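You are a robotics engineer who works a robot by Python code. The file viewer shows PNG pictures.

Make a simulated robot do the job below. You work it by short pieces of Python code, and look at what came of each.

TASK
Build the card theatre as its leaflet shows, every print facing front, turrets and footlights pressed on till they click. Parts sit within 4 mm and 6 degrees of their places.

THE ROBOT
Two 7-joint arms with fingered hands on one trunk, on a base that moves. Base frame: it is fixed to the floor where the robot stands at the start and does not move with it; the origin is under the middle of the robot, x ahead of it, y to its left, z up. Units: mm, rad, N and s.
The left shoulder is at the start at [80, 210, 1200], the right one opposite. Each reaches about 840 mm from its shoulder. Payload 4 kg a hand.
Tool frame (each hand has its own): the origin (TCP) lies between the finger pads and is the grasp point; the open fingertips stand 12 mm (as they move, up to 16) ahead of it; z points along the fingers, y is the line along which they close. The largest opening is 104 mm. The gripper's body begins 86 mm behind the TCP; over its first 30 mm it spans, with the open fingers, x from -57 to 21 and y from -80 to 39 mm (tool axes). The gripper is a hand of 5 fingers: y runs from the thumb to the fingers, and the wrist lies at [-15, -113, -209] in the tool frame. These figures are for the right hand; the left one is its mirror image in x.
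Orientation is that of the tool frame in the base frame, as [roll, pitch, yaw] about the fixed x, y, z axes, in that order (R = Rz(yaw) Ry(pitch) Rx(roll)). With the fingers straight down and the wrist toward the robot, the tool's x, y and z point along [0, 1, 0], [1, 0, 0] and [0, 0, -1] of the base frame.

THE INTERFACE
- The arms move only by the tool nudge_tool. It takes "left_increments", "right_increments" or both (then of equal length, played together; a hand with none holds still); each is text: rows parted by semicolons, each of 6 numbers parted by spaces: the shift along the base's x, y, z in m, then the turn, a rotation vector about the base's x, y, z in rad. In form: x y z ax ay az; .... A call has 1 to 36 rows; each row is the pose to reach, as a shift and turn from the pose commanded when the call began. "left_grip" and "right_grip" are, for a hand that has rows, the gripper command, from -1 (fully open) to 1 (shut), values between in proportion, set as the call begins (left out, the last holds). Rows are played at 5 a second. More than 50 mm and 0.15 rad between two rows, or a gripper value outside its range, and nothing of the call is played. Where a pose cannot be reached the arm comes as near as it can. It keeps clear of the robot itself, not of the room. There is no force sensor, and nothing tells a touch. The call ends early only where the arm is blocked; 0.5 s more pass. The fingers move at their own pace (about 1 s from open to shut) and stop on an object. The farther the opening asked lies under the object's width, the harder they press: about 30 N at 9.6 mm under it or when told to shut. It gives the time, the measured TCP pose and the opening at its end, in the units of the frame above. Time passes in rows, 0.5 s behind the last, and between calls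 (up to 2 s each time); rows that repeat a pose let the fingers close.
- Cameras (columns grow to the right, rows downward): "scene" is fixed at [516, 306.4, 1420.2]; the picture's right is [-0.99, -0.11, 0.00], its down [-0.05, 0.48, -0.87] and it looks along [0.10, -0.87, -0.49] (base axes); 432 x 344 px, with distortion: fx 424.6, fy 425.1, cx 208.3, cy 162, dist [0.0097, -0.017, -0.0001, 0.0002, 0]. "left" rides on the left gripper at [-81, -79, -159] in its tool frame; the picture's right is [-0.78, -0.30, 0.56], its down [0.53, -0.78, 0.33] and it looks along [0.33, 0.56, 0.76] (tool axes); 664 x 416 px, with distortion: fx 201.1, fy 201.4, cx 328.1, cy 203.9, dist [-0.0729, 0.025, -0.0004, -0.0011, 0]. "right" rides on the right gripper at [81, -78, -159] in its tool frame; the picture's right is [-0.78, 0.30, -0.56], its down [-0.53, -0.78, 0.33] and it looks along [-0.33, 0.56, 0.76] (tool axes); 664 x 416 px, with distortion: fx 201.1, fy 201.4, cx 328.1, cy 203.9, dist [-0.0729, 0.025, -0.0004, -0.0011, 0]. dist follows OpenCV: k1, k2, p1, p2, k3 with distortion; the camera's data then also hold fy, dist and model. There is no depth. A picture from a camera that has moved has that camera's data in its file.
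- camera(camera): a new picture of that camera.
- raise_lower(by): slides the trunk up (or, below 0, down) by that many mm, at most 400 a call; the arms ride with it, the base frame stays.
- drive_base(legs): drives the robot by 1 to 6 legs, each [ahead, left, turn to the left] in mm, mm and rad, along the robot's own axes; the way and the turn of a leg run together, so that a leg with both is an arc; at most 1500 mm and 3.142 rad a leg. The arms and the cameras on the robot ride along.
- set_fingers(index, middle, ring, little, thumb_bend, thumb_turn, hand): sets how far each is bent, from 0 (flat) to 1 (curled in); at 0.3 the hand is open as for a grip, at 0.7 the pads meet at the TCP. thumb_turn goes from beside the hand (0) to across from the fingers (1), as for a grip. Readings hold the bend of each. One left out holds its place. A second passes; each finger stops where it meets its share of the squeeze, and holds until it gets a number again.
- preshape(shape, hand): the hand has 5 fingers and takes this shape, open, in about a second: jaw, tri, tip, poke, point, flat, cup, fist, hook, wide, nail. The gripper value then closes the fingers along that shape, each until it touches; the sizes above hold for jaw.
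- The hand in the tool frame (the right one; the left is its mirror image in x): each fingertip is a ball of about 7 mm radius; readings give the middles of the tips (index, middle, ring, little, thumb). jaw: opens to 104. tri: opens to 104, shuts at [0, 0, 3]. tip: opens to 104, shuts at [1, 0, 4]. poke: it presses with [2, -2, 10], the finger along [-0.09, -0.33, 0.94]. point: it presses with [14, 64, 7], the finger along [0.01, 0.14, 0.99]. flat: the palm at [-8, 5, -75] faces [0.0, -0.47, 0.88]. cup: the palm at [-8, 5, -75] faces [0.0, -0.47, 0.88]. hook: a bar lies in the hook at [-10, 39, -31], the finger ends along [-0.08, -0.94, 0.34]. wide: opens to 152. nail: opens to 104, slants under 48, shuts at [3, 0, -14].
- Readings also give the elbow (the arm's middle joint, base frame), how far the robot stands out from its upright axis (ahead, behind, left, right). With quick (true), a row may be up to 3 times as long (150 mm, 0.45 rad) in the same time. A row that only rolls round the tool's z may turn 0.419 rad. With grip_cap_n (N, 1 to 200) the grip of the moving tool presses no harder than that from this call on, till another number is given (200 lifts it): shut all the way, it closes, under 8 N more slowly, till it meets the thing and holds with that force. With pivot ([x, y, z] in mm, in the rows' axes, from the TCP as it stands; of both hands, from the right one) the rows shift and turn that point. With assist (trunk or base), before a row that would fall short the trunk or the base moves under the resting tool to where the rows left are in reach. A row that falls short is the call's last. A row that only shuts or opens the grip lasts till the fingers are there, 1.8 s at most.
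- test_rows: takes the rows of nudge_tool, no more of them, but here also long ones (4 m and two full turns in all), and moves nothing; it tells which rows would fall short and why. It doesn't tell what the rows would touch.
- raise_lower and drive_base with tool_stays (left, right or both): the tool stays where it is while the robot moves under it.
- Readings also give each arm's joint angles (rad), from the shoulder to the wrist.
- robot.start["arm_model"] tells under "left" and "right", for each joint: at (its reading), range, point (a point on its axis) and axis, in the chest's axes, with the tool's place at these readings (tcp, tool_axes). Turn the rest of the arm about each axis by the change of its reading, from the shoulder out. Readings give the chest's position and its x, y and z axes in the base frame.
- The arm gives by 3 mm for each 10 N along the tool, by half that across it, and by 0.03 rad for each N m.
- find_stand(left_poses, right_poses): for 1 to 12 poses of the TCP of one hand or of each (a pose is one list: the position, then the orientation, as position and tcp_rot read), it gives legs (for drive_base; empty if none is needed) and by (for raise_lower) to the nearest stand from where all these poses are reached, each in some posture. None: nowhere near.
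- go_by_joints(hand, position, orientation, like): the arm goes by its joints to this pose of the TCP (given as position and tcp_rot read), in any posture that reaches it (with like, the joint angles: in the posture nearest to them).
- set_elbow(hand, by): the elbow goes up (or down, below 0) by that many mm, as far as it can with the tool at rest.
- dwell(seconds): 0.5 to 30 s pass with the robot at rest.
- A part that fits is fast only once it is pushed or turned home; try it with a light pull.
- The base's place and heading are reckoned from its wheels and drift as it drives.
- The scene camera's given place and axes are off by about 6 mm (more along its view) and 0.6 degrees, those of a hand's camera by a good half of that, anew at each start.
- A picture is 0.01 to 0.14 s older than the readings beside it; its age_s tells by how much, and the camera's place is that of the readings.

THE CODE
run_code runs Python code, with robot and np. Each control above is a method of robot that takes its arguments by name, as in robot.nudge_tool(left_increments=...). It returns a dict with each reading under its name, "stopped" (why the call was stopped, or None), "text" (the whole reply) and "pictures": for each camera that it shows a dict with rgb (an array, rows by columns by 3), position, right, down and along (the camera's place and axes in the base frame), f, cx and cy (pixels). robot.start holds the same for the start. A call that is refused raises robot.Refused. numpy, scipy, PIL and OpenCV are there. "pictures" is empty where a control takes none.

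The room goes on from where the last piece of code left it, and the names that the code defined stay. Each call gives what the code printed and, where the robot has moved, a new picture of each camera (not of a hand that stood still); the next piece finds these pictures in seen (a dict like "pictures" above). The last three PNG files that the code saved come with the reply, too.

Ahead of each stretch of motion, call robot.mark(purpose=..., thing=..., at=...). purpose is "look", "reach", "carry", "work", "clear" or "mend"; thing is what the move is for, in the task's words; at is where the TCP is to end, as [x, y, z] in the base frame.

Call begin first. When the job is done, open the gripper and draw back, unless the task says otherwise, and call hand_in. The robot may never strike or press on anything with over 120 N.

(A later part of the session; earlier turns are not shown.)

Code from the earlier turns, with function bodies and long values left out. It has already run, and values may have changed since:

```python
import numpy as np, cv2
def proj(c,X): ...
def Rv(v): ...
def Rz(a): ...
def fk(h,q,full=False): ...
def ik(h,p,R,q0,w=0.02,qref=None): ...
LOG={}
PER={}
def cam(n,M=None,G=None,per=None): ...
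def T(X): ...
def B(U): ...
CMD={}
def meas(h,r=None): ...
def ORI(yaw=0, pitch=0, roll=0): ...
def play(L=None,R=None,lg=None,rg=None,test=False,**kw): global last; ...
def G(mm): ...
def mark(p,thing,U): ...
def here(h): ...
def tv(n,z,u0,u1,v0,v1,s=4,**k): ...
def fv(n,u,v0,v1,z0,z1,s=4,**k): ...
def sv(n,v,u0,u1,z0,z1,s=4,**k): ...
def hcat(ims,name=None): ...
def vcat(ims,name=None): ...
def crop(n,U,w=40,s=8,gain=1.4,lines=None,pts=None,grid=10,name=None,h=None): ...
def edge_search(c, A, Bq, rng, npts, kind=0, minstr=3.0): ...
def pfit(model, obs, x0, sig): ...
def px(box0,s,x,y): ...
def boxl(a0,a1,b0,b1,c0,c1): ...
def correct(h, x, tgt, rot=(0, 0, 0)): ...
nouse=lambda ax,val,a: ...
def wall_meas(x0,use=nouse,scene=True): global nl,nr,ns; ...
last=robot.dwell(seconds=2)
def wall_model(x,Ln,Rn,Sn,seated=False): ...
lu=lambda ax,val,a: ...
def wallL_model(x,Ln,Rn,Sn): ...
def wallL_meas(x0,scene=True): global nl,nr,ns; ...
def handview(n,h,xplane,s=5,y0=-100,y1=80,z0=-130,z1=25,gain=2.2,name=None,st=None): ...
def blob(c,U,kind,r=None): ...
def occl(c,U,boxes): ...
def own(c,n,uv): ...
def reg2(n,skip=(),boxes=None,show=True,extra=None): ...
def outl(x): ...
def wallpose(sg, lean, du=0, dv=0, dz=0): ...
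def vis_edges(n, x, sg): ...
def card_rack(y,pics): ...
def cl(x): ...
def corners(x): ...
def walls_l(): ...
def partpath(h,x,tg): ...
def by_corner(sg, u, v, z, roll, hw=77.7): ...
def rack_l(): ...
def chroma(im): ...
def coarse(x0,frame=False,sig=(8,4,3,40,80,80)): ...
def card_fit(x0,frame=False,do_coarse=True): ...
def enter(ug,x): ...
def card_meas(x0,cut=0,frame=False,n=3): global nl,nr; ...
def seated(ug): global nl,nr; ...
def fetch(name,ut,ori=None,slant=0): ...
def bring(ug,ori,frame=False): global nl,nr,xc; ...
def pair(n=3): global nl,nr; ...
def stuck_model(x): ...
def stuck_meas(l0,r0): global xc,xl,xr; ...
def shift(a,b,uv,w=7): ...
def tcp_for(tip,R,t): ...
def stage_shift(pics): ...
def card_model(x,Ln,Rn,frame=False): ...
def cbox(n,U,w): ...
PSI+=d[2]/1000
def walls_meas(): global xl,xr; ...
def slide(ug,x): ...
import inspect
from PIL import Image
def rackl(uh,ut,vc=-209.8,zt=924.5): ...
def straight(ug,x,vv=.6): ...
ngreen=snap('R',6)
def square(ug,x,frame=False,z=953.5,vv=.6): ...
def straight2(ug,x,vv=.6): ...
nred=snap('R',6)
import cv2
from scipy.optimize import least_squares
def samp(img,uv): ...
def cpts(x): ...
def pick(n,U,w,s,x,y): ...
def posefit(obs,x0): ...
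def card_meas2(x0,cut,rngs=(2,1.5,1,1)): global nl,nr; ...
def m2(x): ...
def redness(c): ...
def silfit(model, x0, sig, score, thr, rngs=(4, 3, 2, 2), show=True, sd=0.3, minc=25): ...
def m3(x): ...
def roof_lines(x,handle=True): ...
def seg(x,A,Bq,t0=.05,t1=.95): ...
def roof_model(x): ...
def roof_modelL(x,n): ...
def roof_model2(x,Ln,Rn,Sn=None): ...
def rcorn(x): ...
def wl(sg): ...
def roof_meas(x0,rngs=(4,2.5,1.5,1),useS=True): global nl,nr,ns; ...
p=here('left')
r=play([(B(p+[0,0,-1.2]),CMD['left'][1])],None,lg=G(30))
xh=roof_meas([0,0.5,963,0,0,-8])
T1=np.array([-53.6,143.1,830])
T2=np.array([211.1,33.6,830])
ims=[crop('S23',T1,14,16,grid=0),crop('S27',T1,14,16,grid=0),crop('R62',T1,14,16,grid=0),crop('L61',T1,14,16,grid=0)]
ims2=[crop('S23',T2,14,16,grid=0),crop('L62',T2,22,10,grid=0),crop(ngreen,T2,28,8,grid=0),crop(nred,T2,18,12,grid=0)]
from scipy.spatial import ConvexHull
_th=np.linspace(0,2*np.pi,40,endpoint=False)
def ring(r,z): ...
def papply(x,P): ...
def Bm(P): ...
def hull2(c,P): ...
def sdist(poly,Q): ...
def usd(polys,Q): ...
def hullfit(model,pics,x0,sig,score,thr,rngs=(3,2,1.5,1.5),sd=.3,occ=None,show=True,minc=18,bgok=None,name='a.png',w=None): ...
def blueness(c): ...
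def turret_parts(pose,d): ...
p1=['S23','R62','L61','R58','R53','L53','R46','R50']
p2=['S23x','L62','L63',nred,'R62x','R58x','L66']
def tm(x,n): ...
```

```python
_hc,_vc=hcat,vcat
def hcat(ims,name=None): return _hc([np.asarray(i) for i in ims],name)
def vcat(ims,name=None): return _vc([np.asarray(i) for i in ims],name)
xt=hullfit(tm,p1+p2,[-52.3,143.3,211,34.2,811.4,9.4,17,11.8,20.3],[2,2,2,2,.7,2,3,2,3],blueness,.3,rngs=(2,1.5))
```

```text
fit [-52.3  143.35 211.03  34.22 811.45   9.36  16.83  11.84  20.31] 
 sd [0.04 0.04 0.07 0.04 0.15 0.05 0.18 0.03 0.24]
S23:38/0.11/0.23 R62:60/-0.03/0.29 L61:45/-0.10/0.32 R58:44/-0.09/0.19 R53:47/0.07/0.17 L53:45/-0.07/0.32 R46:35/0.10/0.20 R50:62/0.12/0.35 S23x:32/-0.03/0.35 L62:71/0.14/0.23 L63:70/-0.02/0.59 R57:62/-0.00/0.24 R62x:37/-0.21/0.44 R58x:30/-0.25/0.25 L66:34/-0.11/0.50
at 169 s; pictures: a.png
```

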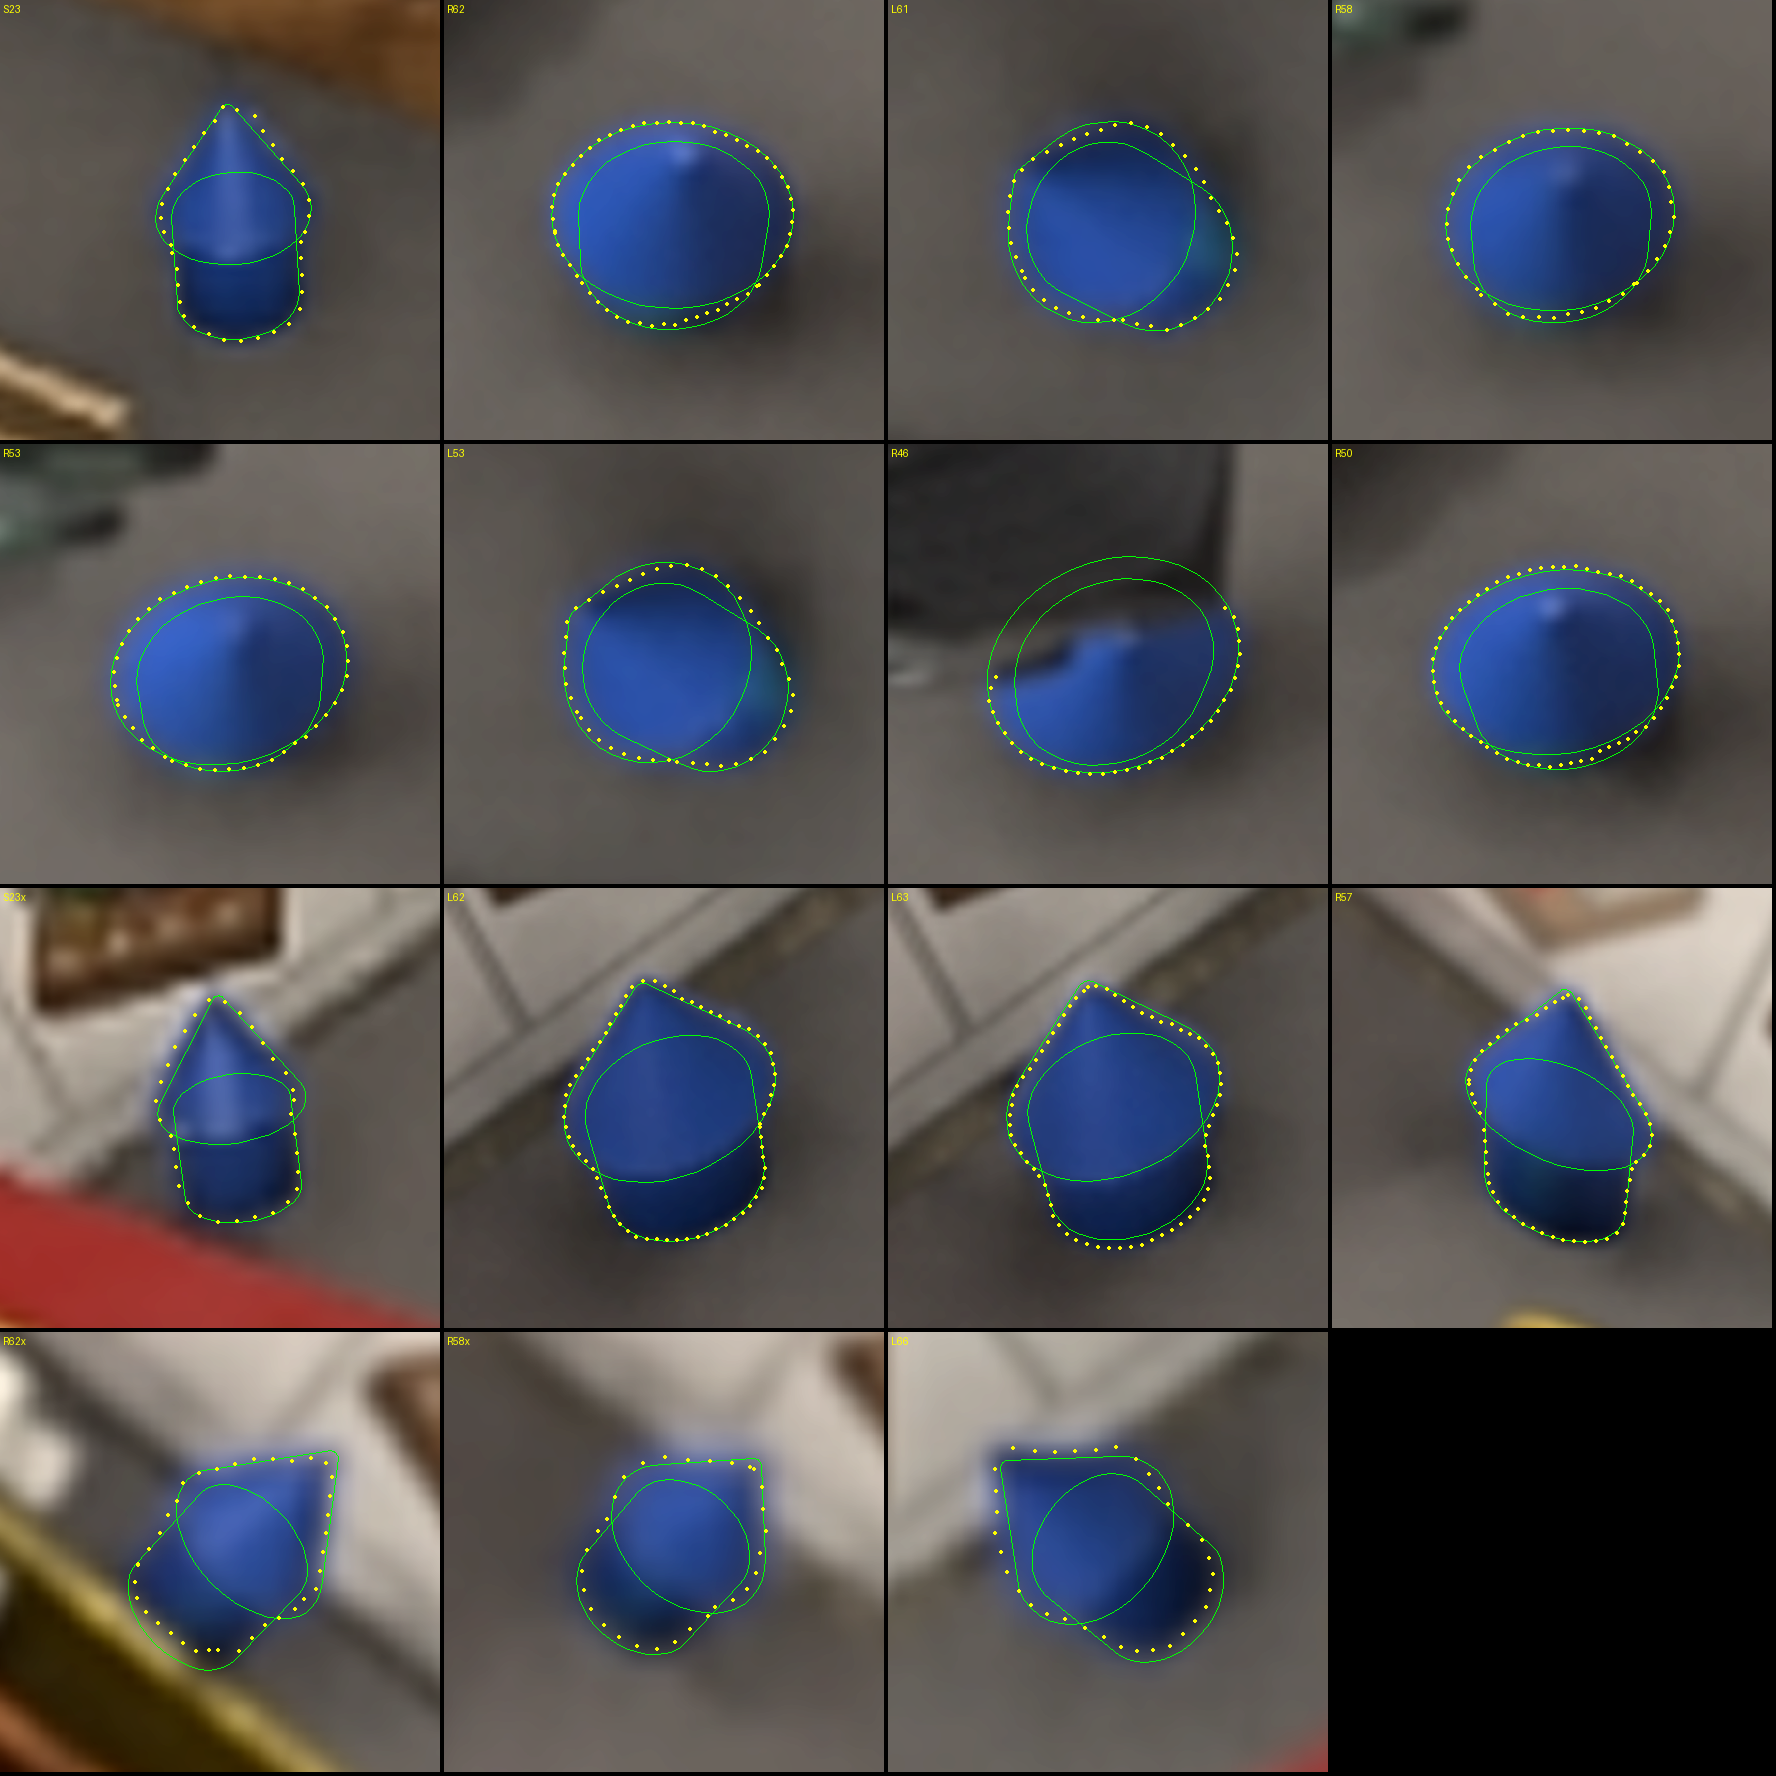

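```python
print(robot.start['arm_model']['right'])
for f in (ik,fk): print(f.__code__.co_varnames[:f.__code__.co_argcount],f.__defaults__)
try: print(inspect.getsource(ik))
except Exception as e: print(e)
print({k:v for k,v in last.items() if 'chest' in k or 'base' in k})
def lf(u0,tan): return lambda v,z: np.array([u0+tan*(z-811),v,z])
Lf=lf(237,.4)
Ls=[np.array([Lf(v,811),Lf(v,1050)]) for v in (-120,280)]+[np.array([Lf(-120,z),Lf(280,z)]) for z in (811,1050)]
vcat([hcat([crop('R58',[280,80,920],130,3.5,lines=Ls,grid=0),crop('L66',[280,80,920],130,3.5,lines=Ls,grid=0)]),hcat([crop('S23',[280,80,920],130,3.5,lines=Ls,grid=0),crop('R67',[280,80,920],130,3.5,lines=Ls,grid=0)])],'a.png')
```

```text
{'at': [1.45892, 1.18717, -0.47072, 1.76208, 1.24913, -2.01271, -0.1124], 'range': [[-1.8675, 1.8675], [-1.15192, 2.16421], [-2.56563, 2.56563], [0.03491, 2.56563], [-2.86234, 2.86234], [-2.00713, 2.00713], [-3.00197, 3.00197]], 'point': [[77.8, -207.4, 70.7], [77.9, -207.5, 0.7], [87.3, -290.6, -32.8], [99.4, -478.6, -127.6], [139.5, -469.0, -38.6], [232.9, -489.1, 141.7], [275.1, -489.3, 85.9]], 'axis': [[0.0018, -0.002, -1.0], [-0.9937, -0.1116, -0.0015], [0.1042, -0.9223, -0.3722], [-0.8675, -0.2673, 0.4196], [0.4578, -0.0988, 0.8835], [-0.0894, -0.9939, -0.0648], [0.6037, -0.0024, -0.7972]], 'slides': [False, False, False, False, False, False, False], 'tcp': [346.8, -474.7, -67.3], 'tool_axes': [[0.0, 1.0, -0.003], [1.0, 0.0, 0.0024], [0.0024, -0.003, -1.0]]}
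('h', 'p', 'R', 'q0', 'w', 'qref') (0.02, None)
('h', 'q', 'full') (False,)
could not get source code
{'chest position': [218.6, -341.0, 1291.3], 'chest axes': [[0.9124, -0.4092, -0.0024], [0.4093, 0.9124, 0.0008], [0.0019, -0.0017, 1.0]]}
at 169 s; pictures: a.png
```

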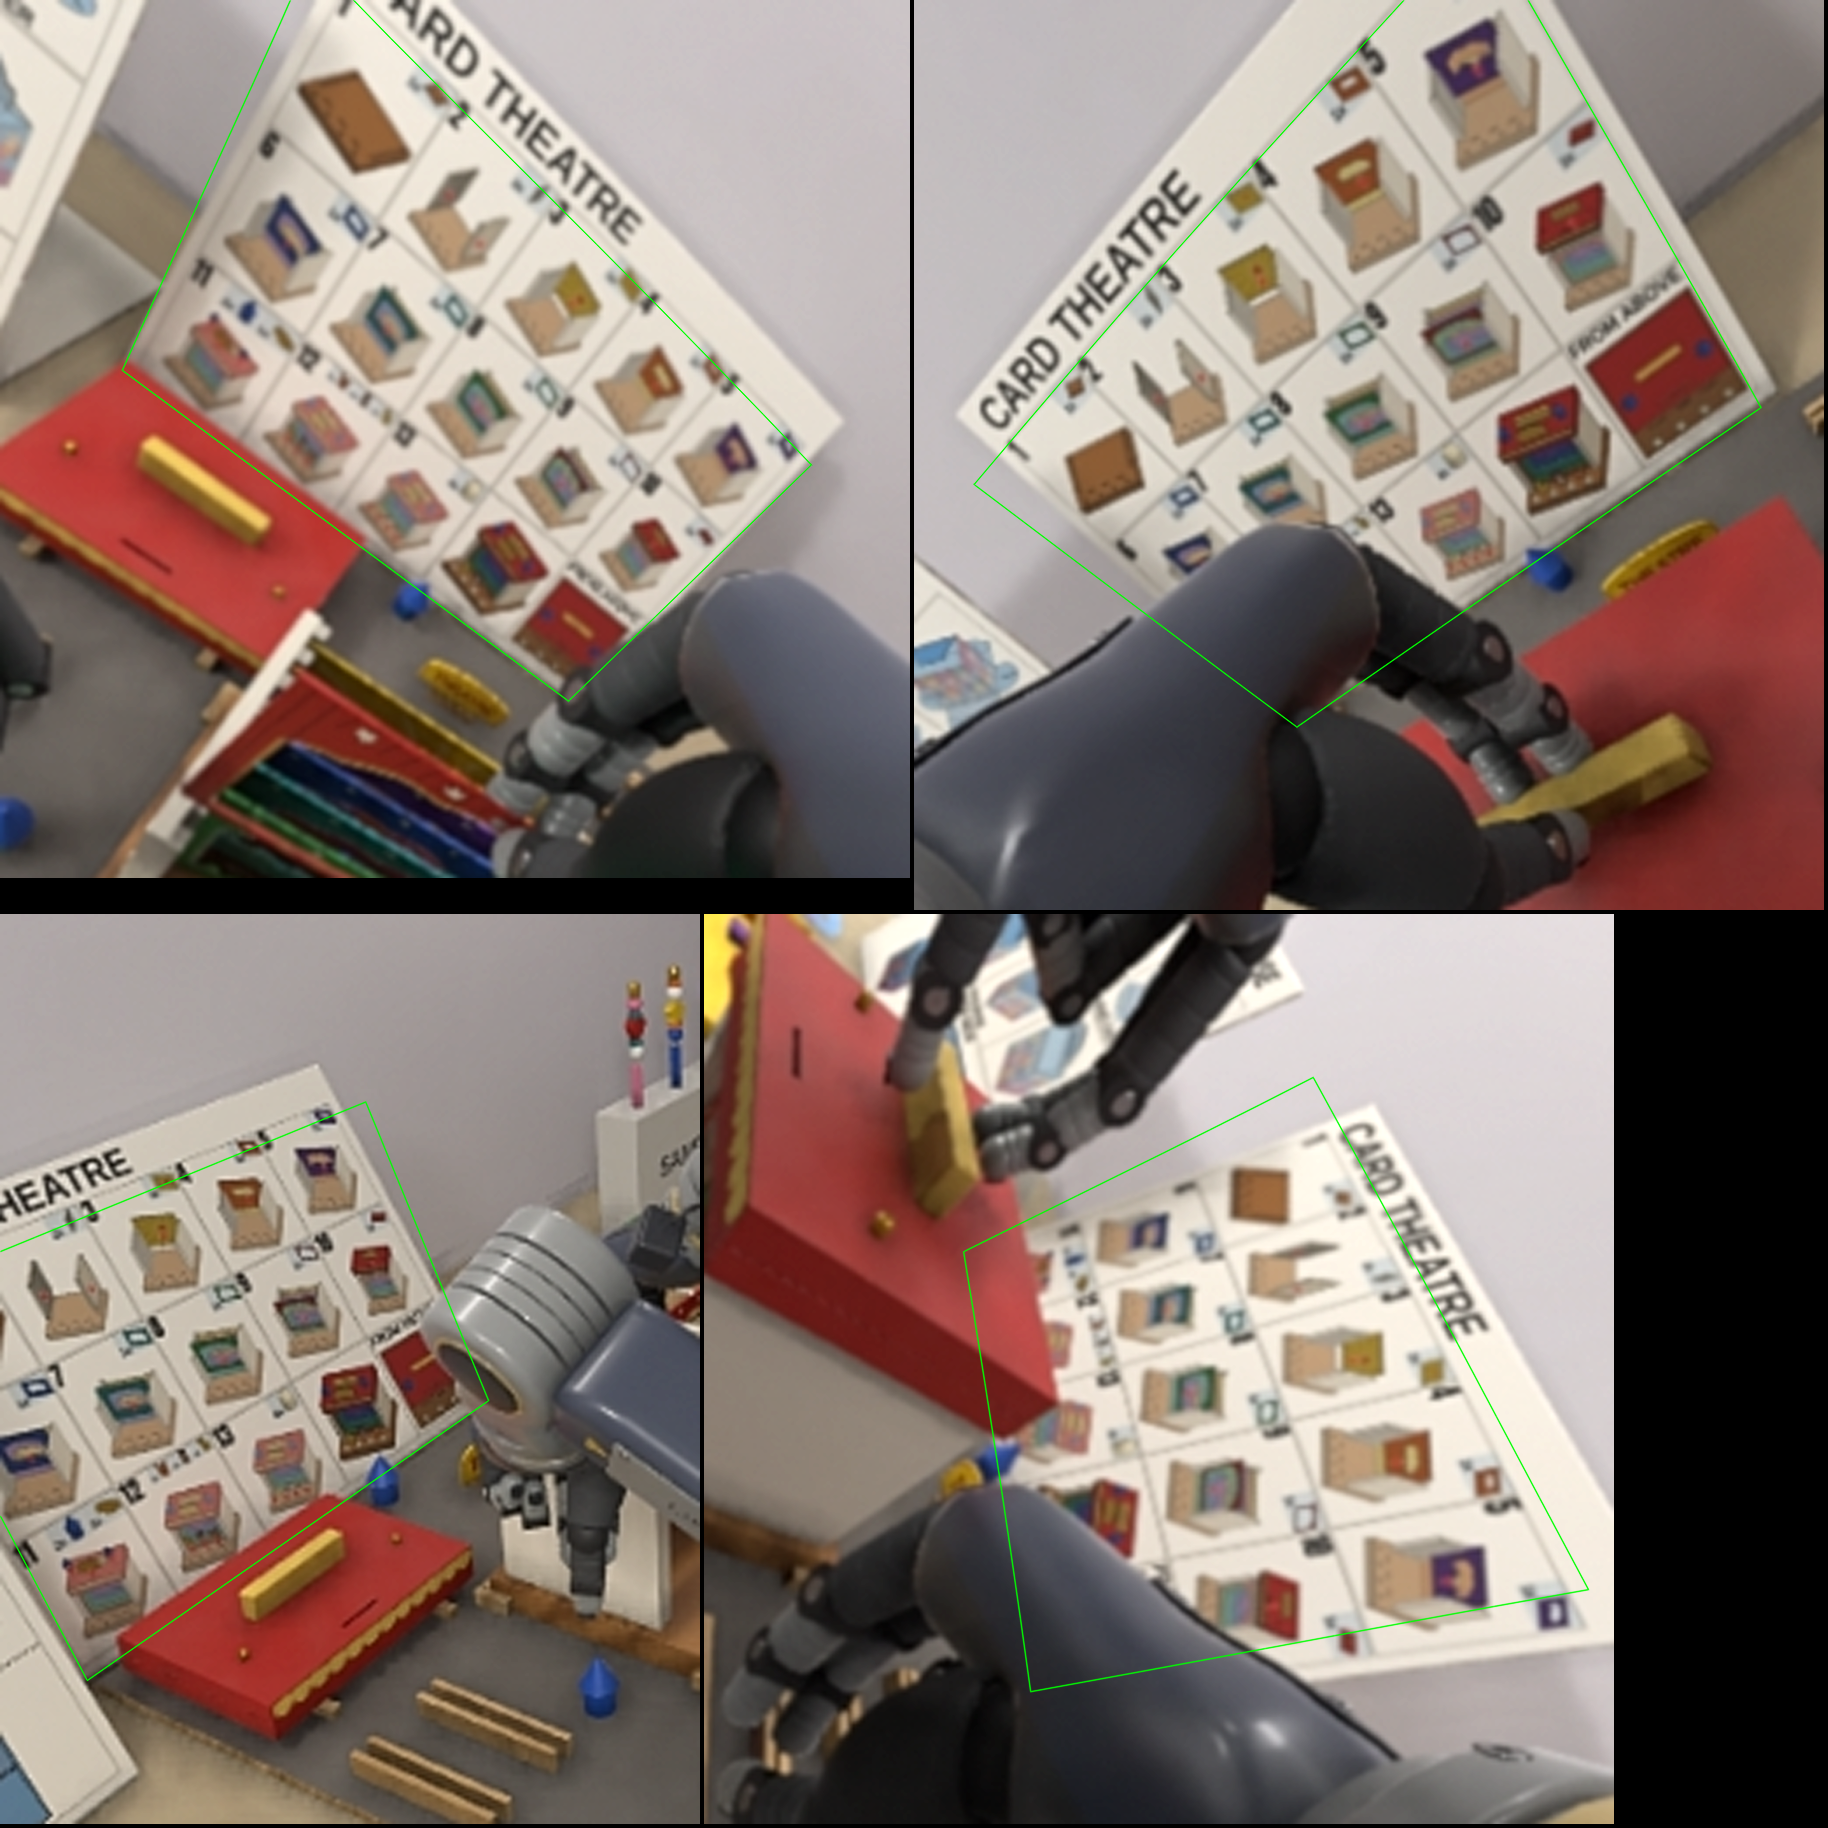

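```python
U=[280,80,920]
def tri2(obs):
    def f(X): return np.concatenate([proj(cam(n),B(X))-uv for n,uv in obs])
    s=least_squares(f,[100,0,900]); print(np.round(s.x,1),np.round(s.fun,1)); return s.x
TR=tri2([('R58',pick('R58',U,130,3.5,843,421)),('S23',pick('S23',U,130,3.5,320,1066-914))])
TL=tri2([('L66',pick('L66',U,130,3.5,957-914,414)),('R67',pick('R67',U,130,3.5,1375-704,1104-914))])
BR=tri2([('L66',pick('L66',U,130,3.5,1774-914,390)),(nred,np.array([286.,151.])),(ngreen,np.array([250.,198.]))])
a=tv('L62',811,180,290,-60,120,5); b=tv(ngreen,811,180,290,-60,120,5); hcat([a,b],'a.png')
hcat([fv(nred,170,-90,20,800,870,8),fv('L62',170,-90,20,800,870,8)],'b.png')
hcat([fv('R58',170,-90,20,800,870,8),fv(ngreen,170,-90,20,800,870,8)],'c.png')
```

```text
[ 385.8 -130.  1068. ] [-0.2  0.1 -0.  -0.3]
[ 390.2  282.6 1068. ] [-0.1 -0.4 -0.4 -0.2]
[ 248.2 -132.   804. ] [-0.2  0.4 -0.6 -0.9  0.8  0.7]
at 169 s; pictures: a.png, b.png, c.png
```

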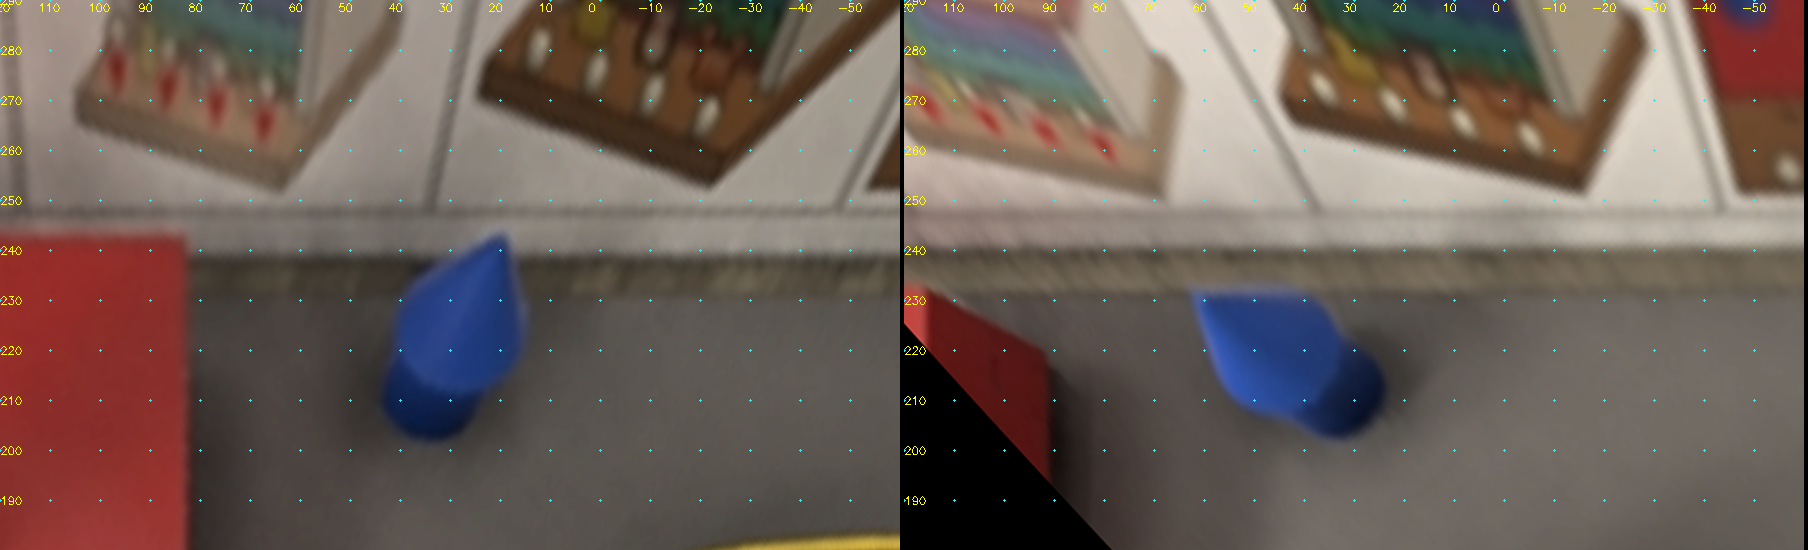

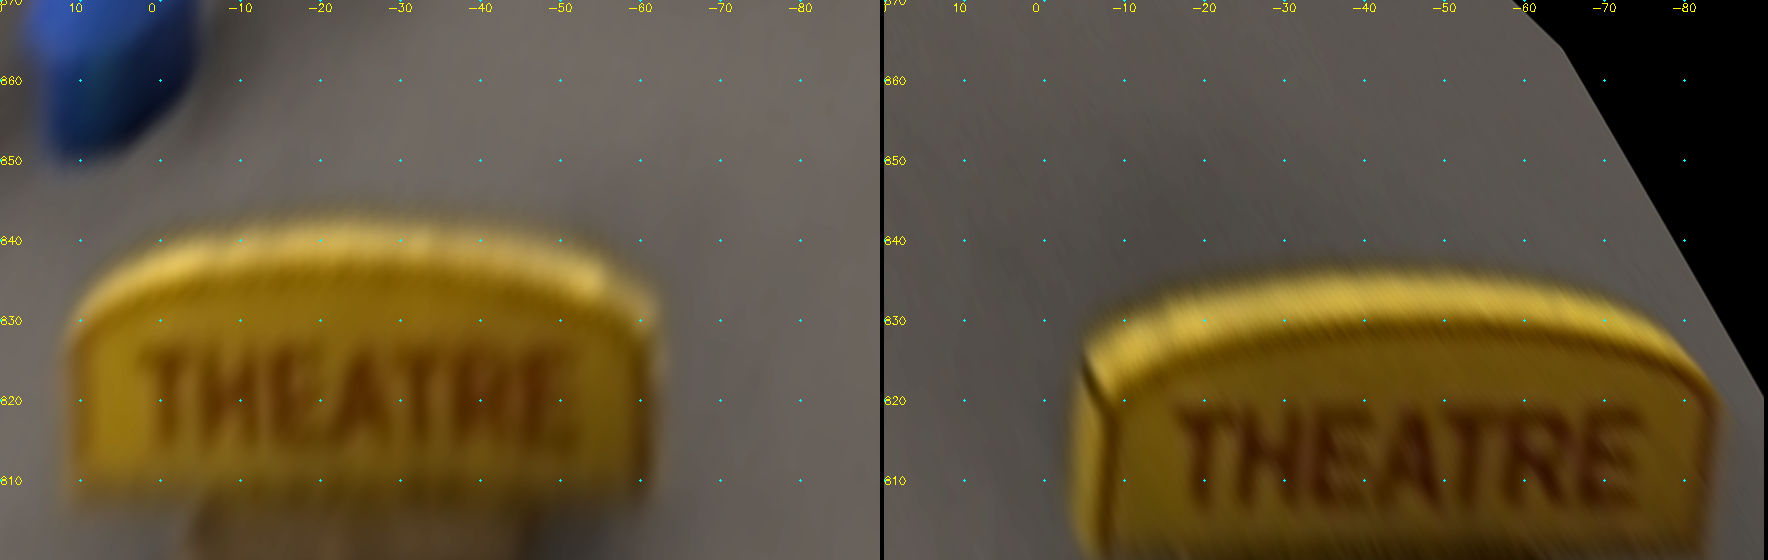

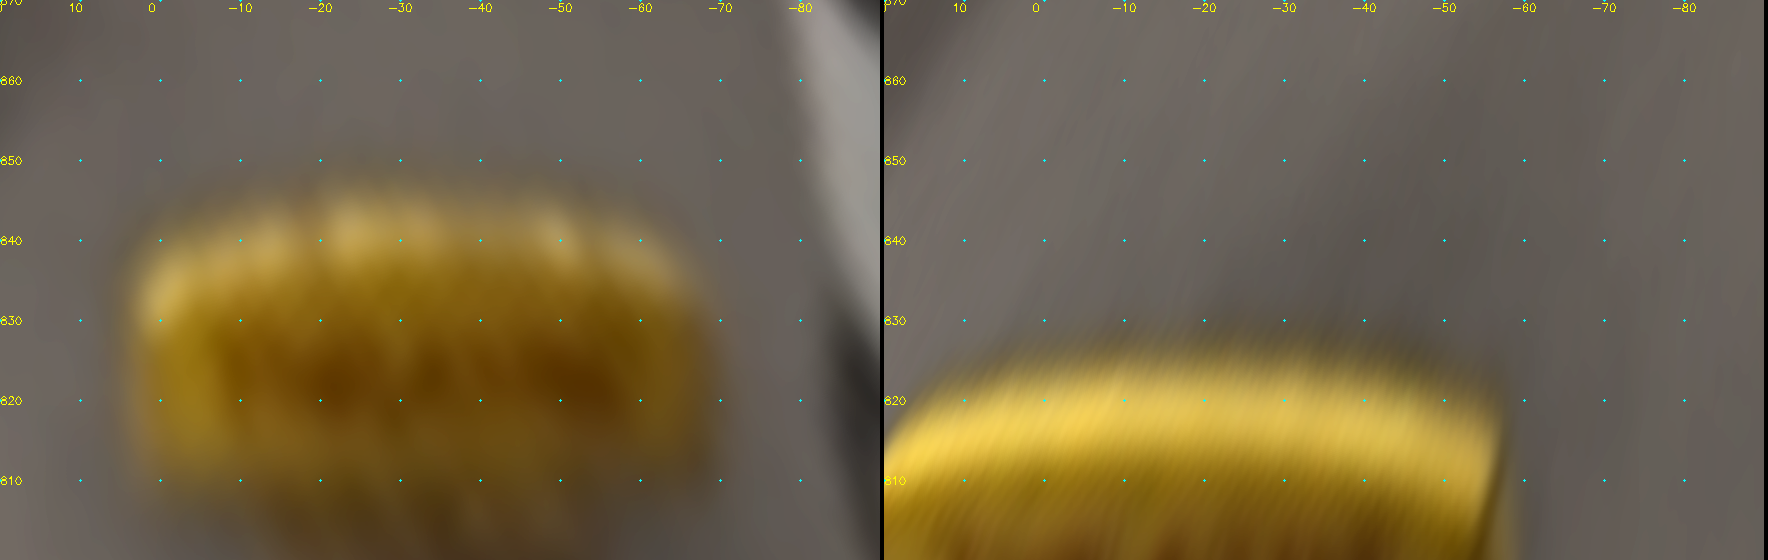

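```python
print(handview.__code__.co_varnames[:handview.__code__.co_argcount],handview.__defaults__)
_sp=np.array([[np.cos(a)*np.cos(b),np.sin(a)*np.cos(b),np.sin(b)] for b in np.linspace(-1.4,1.4,9) for a in np.linspace(0,2*np.pi,16,endpoint=False)])
AX=np.array([0,.6037,.7972])
W0=np.array([-15,-113,-209.])
def hand_caps(g=10,tips=None):
    # right hand, tool frame: list of (A,B,rA,rB)
    C=[]; yt=g/2+7
    tp=np.array(tips,float) if tips is not None else np.array([[9,yt,4],[-9,yt,4],[-25,-6,-58],[-36,-8,-63],[0,-yt,3]])
    for i,xk in ((0,12),(1,-8)):
        t=tp[i]; d=t+[0,13,-10.6]; p=np.array([t[0],t[1]*.55+26.5,-31]); k=np.array([xk,30,-80])
        C+=[(t,d,7,8),(d,p,8,9),(p,k,9,11)]
    for xk in (-27,-43): C+=[(np.array([xk,25,-80]),np.array([xk+2,12,-40]),10,8.5),(np.array([xk+2,12,-40]),np.array([xk+4,-7,-58]),8.5,7)]
    t=tp[4]; ip=t+[0,-9,-18]; C+=[(t,ip,7,8.5),(ip,np.array([0,-30,-62]),9.5,17)]
    C+=[(np.array([x_,20,-85]),np.array([x_*.6-6,-45,-118]),15,24) for x_ in (5,-15,-40)]
    C+=[(np.array([0,-30,-62]),np.array([-8,-45,-110]),17,24)]
    C+=[(W0+AX*105,W0+AX*50,32,36),(W0+AX*50,W0,40,50)]
    cpos=np.array([81,-78,-159.]); al=np.array([-.33,.56,.76]); C+=[(cpos-al*14,cpos-al*20,27,27)]
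    return [(np.array(a,float),np.array(b,float),r1,r2) for a,b,r1,r2 in C]
def caps_world(h,p,R,g=10,tips=None):
    m=np.array([-1,1,1]) if h=='left' else np.ones(3); Rs=Rz(PSI).T@R
    if tips is not None: tips=np.array(tips)*m
    return [(np.array(p)+Rs@(a*m),np.array(p)+Rs@(b*m),r1,r2) for a,b,r1,r2 in hand_caps(g,tips)]
def draw_caps(n,caps,U,w,s):
    from PIL import ImageDraw
    im=Image.fromarray(np.asarray(crop(n,U,w,s,grid=0))); b=cbox(n,U,w); dr=ImageDraw.Draw(im); c=cam(n)
    for a,b_,r1,r2 in caps:
        try: p=hull2(c,np.r_[a+_sp*r1,b_+_sp*r2])
        except Exception: continue
        dr.line([tuple((q-b+.5)*s) for q in np.r_[p,p[:1]]],fill=(0,255,0))
    return im
def cw(h,n):
    st=LOG[n]['state']; p,R=meas(h,st); return caps_world(h,T(p),R,tips=st[h+'_fingertips']),T(p)
c1,p1_=cw('left','R63'); c2,p2_=cw('right','L53'); c3,p3_=cw('right','L61')
S_=[n for n in LOG if n[0]=='S']; print(S_)
vcat([hcat([draw_caps('R63',c1,p1_+[-40,0,100],75,6),draw_caps('L61',c3,p3_+[-20,0,60],110,4)]),hcat([draw_caps('S27',cw('left','S27')[0]+cw('right','S27')[0],[0,-50,1030],100,4.5),draw_caps('S23',cw('left','S23')[0]+cw('right','S23')[0],[-60,100,1030],110,4)])],'a.png')
```

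```text
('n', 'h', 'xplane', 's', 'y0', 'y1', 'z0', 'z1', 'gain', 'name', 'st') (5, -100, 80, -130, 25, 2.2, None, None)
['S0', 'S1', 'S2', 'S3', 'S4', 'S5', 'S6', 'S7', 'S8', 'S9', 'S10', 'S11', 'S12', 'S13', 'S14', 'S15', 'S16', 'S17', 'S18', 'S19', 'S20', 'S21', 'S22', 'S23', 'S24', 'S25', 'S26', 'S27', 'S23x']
at 169 s; pictures: a.png
```

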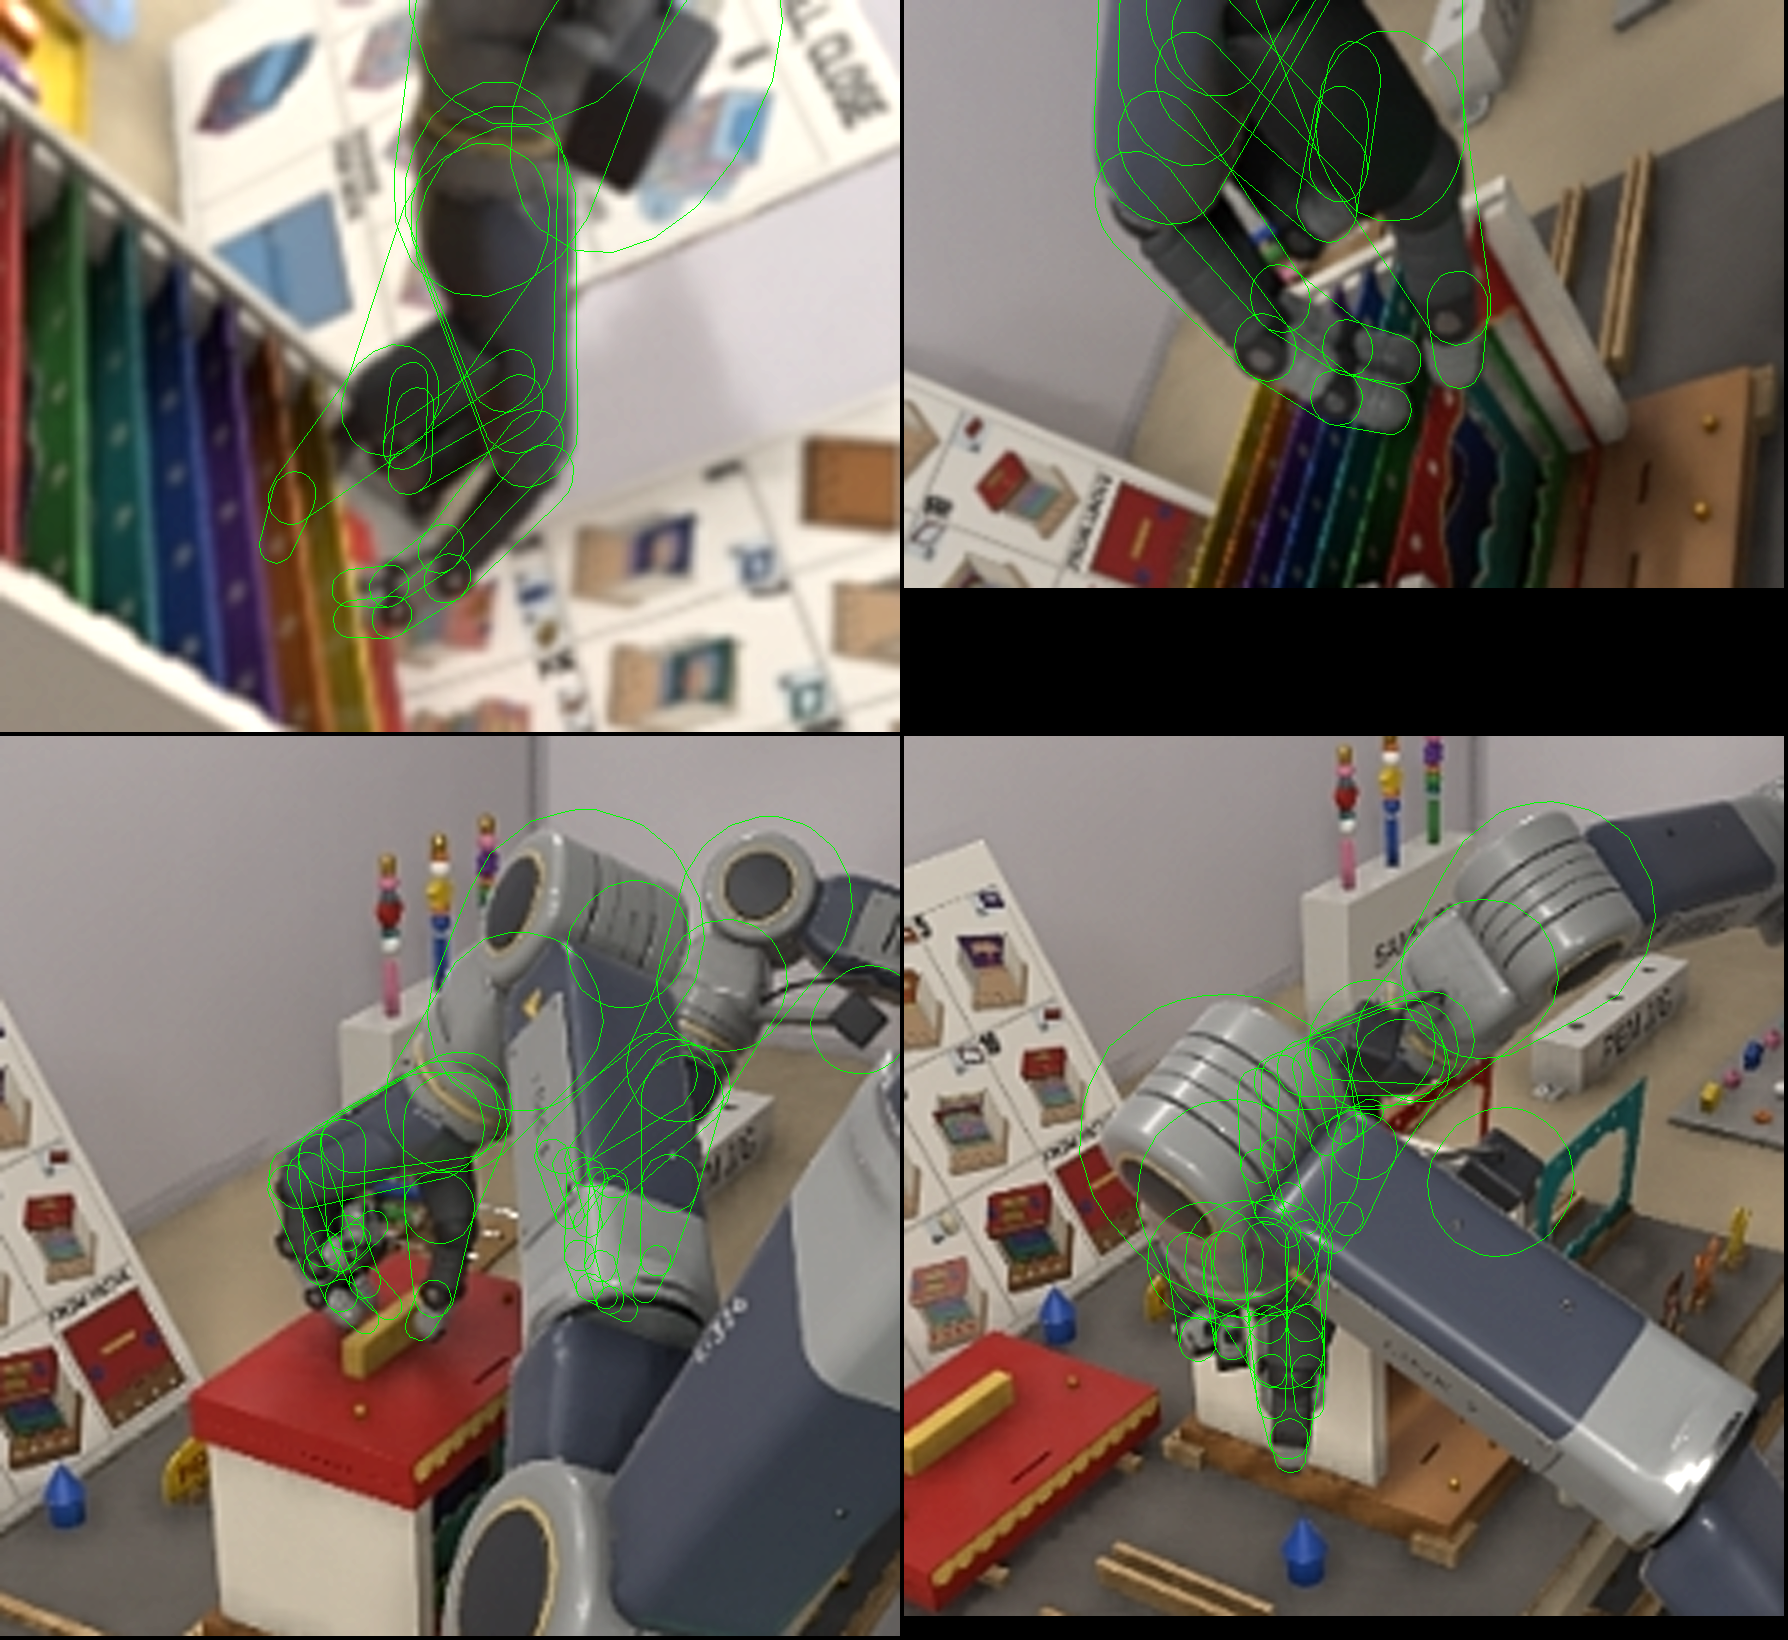

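```python
def yellowness(c): return (np.minimum(c[...,0],c[...,1]*1.3)-c[...,2])/(c[...,0]+15.)
def sign_part(pose,d):
    hw,hs,ht,pw=d; y=np.linspace(-1,1,25); z=hs+(ht-hs)*np.maximum(1-y*y,1e-9)**pw
    O=np.r_[np.c_[y*hw,z],[[hw,0],[-hw,0]]]
    return [papply(pose,np.r_[np.c_[np.full(len(O),-1.),O],np.c_[np.full(len(O),1.),O]])]
ps=[nred,'L62','L63','R58','R61','S27',ngreen,'R53']
xs=hullfit(lambda x,n:sign_part(x[:6],x[6:]),ps,[158,-32,823,0,0,0,35,17,27,.7],[5,5,3,20,60,30,2,3,3,.3],yellowness,.52,rngs=(6,4,3,2,1.5))
```

```text
fit [161.95 -30.72 821.75 -26.68  18.37 -12.61  33.65  19.35  25.37   0.99] 
 sd [0.13 0.11 0.27 6.02 8.39 2.53 0.11 0.36 0.4  0.1 ]
R57:58/0.07/0.72 L62:55/0.21/0.84 L63:55/-0.14/0.95 R58:55/-0.16/0.44 R61:45/-0.17/0.30 S27:24/-0.04/0.74 R51:54/0.22/0.75 R53:56/-0.23/0.47
at 169 s; pictures: a.png
```

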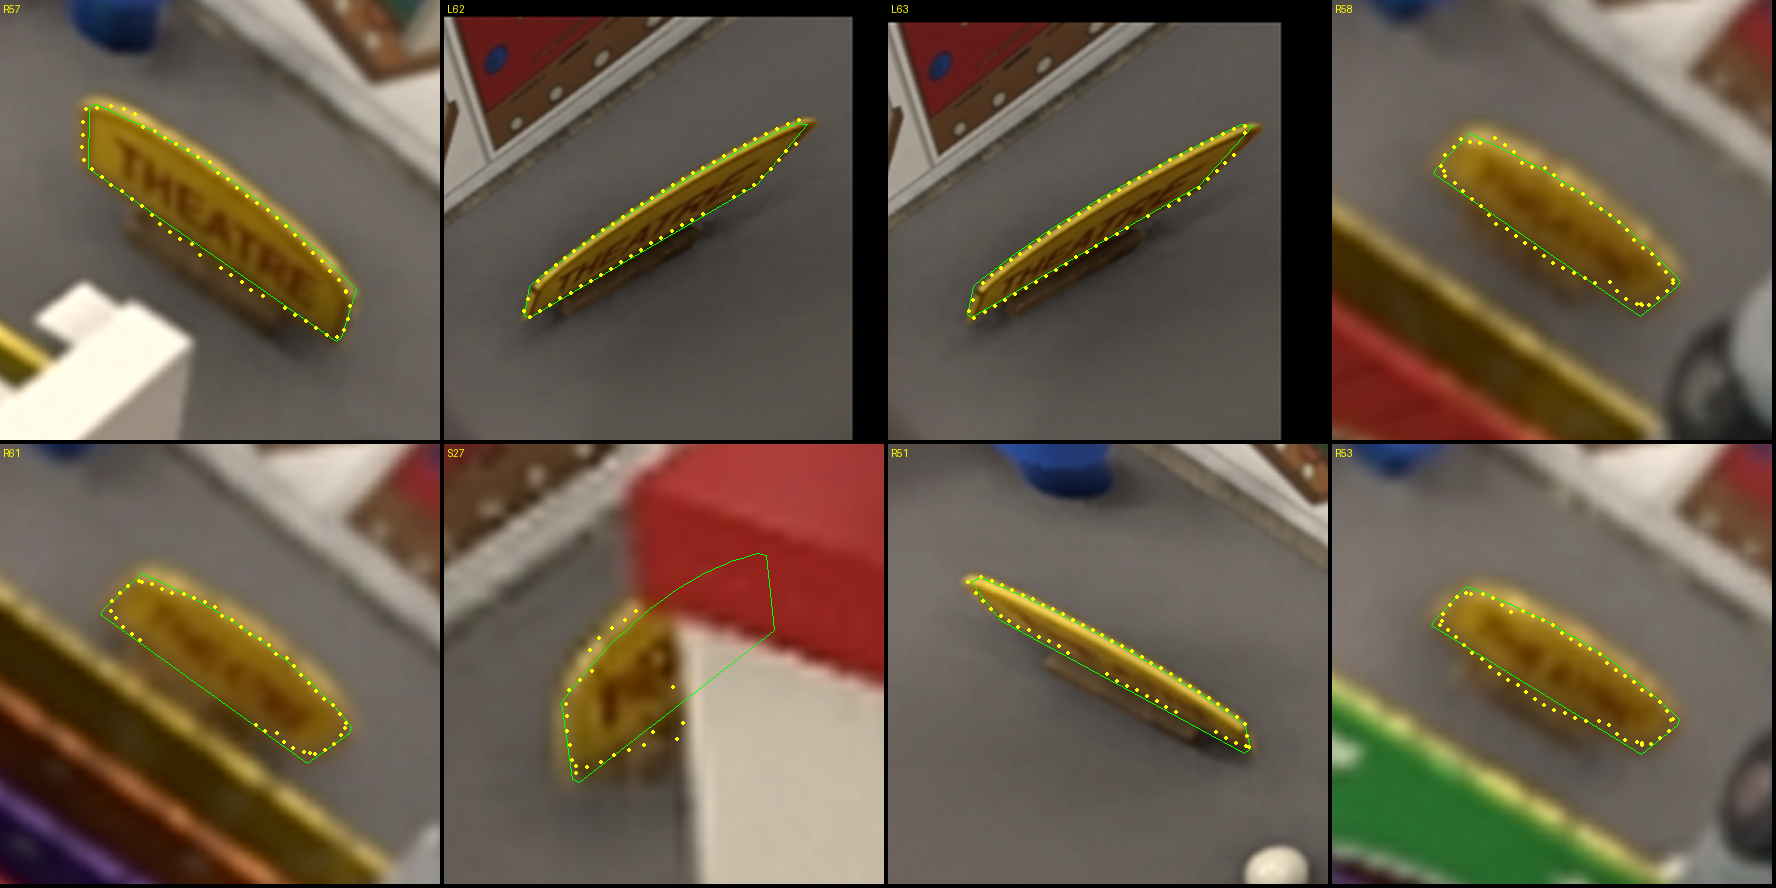

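```python
xs=hullfit(lambda x,n:sign_part(x[:6],x[6:]),[nred,'L62','L63',ngreen,'R58'],[162,-30.7,822,0,10,-10,34.5,19,27,.8],[5,5,3,10,60,30,2,3,3,.3],yellowness,.33,rngs=(2,1.5),name=None,bgok=lambda c:yellowness(c)<.2)
OB={'roof':([-64.5,-91.5,939],[64.5,92,964]),'handle':([0,-40,964],[12.5,41,982]),'body':([-49,-86.5,833],[60,86.5,950]),'wallL':([-60,72.5,833],[60,86.6,950]),'wallR':([-60,-86.6,833],[60,-72.5,950]),
    'stage':([-111.5,-94.6,811],[68,94.6,832.8]),'mat':([-400,-600,700],[240,600,811.4])}
def dist_obs(P,name,ob):
    if name=='leaflet':
        d=((246+.53*(P[:,2]-805))-P[:,0])*.8836; dv=np.maximum(np.maximum(-132-P[:,1],P[:,1]-283),0); dz=np.maximum(P[:,2]-1068,0)
        return np.where((dv>0)|(dz>0),np.sqrt(d**2+dv**2+dz**2),d)
    lo,hi=np.array(ob[0],float),np.array(ob[1],float); q=np.maximum(lo-P,P-hi)
    return np.linalg.norm(np.maximum(q,0),axis=1)+np.minimum(q.max(1),0)
CN=['i1','i2','i3','m1','m2','m3','r1','r2','l1','l2','t1','t2','palm','palm','palm','thenar','neck','wrist','cam','fore']
def clear(caps,obs=None,extra={},skip=(),top=4):
    obs=dict(OB if obs is None else obs,leaflet=None,**extra); out=[]; t=np.linspace(0,1,14)[:,None]
    for nm,ob in obs.items():
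        if nm in skip: continue
        best=min((float((dist_obs(a+(b-a)*t,nm,ob)-(r1+(r2-r1)*t[:,0])).min()),CN[min(i,19)]) for i,(a,b,r1,r2) in enumerate(caps))
        out.append((round(best[0],1),nm,best[1]))
    return sorted(out)[:top]
q=np.array(last['right_joint angles']); r_=fk('right',q,True); print(type(r_),len(r_),[np.shape(a) for a in r_]); print(r_[0]); 
r_=ik('right',B([162,-31,846]),ORI(0),q); print(r_)
for ori in [(0,0,0),(0,-8,0),(0,0,25),(0,0,-25),(0,0,35),(0,0,-35),(0,0,45),(0,0,-45)]:
    R=ORI(*ori); Rs=Rz(PSI).T@R
    print(ori,np.round(Rs@W0),clear(caps_world('right',[162,-31,845],R,14)))
```

```text
fit [162.11 -30.6  820.37   1.86 -40.01  -3.93  34.67  21.47  31.27   0.63] 
 sd [0.13 0.1  0.33 6.02 7.77 2.12 0.13 0.47 0.55 0.06]
R57:44/0.34/0.32 L62:47/-0.11/0.25 L63:45/-1.52/1.25 R51:43/0.82/0.72 R58:42/0.65/0.55
<class 'tuple'> 3 [(3,), (3, 3), (7, 3)]
[ 449.9  -212.41 -382.15]
(array([ 0.58,  2.16,  0.  ,  0.47,  0.11, -0.9 , -0.02]), np.float64(460.7877886708423), np.float64(1.0960352112093914), np.float64(8.598366463274942e-11))
(0, 0, 0) [-113.  -15.  209.] [(8.2, 'roof', 'neck'), (20.8, 'body', 'neck'), (22.6, 'mat', 'i1'), (26.9, 'wallR', 'neck')]
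(0, -8, 0) [-83. -15. 223.] [(20.7, 'mat', 'i1'), (29.6, 'roof', 'neck'), (41.0, 'body', 'neck'), (45.6, 'wallR', 'neck')]
(0, 0, 25) [-113. -102.  183.] [(0.0, 'roof', 'wrist'), (12.6, 'body', 'neck'), (12.6, 'wallR', 'neck'), (19.2, 'mat', 'm1')]
(0, 0, -25) [-113.   75.  196.] [(1.8, 'roof', 'cam'), (10.7, 'wallL', 'cam'), (10.8, 'body', 'cam'), (18.8, 'handle', 'wrist')]
(0, 0, 35) [-113. -132.  163.] [(12.1, 'roof', 'wrist'), (18.2, 'mat', 'm1'), (20.9, 'wallR', 'neck'), (21.0, 'body', 'neck')]
(0, 0, -35) [-113.  108.  180.] [(-8.2, 'roof', 'wrist'), (6.3, 'body', 'wrist'), (9.9, 'wallL', 'wrist'), (16.0, 'handle', 'wrist')]
(0, 0, 45) [-113. -158.  137.] [(17.4, 'mat', 'm1'), (28.2, 'roof', 'neck'), (34.6, 'wallR', 'neck'), (34.7, 'body', 'neck')]
(0, 0, -45) [-113.  137.  158.] [(-23.0, 'roof', 'wrist'), (-8.6, 'body', 'wrist'), (-8.6, 'wallL', 'wrist'), (17.4, 'mat', 'i1')]
at 169 s; pictures: none, as the robot has not moved
```

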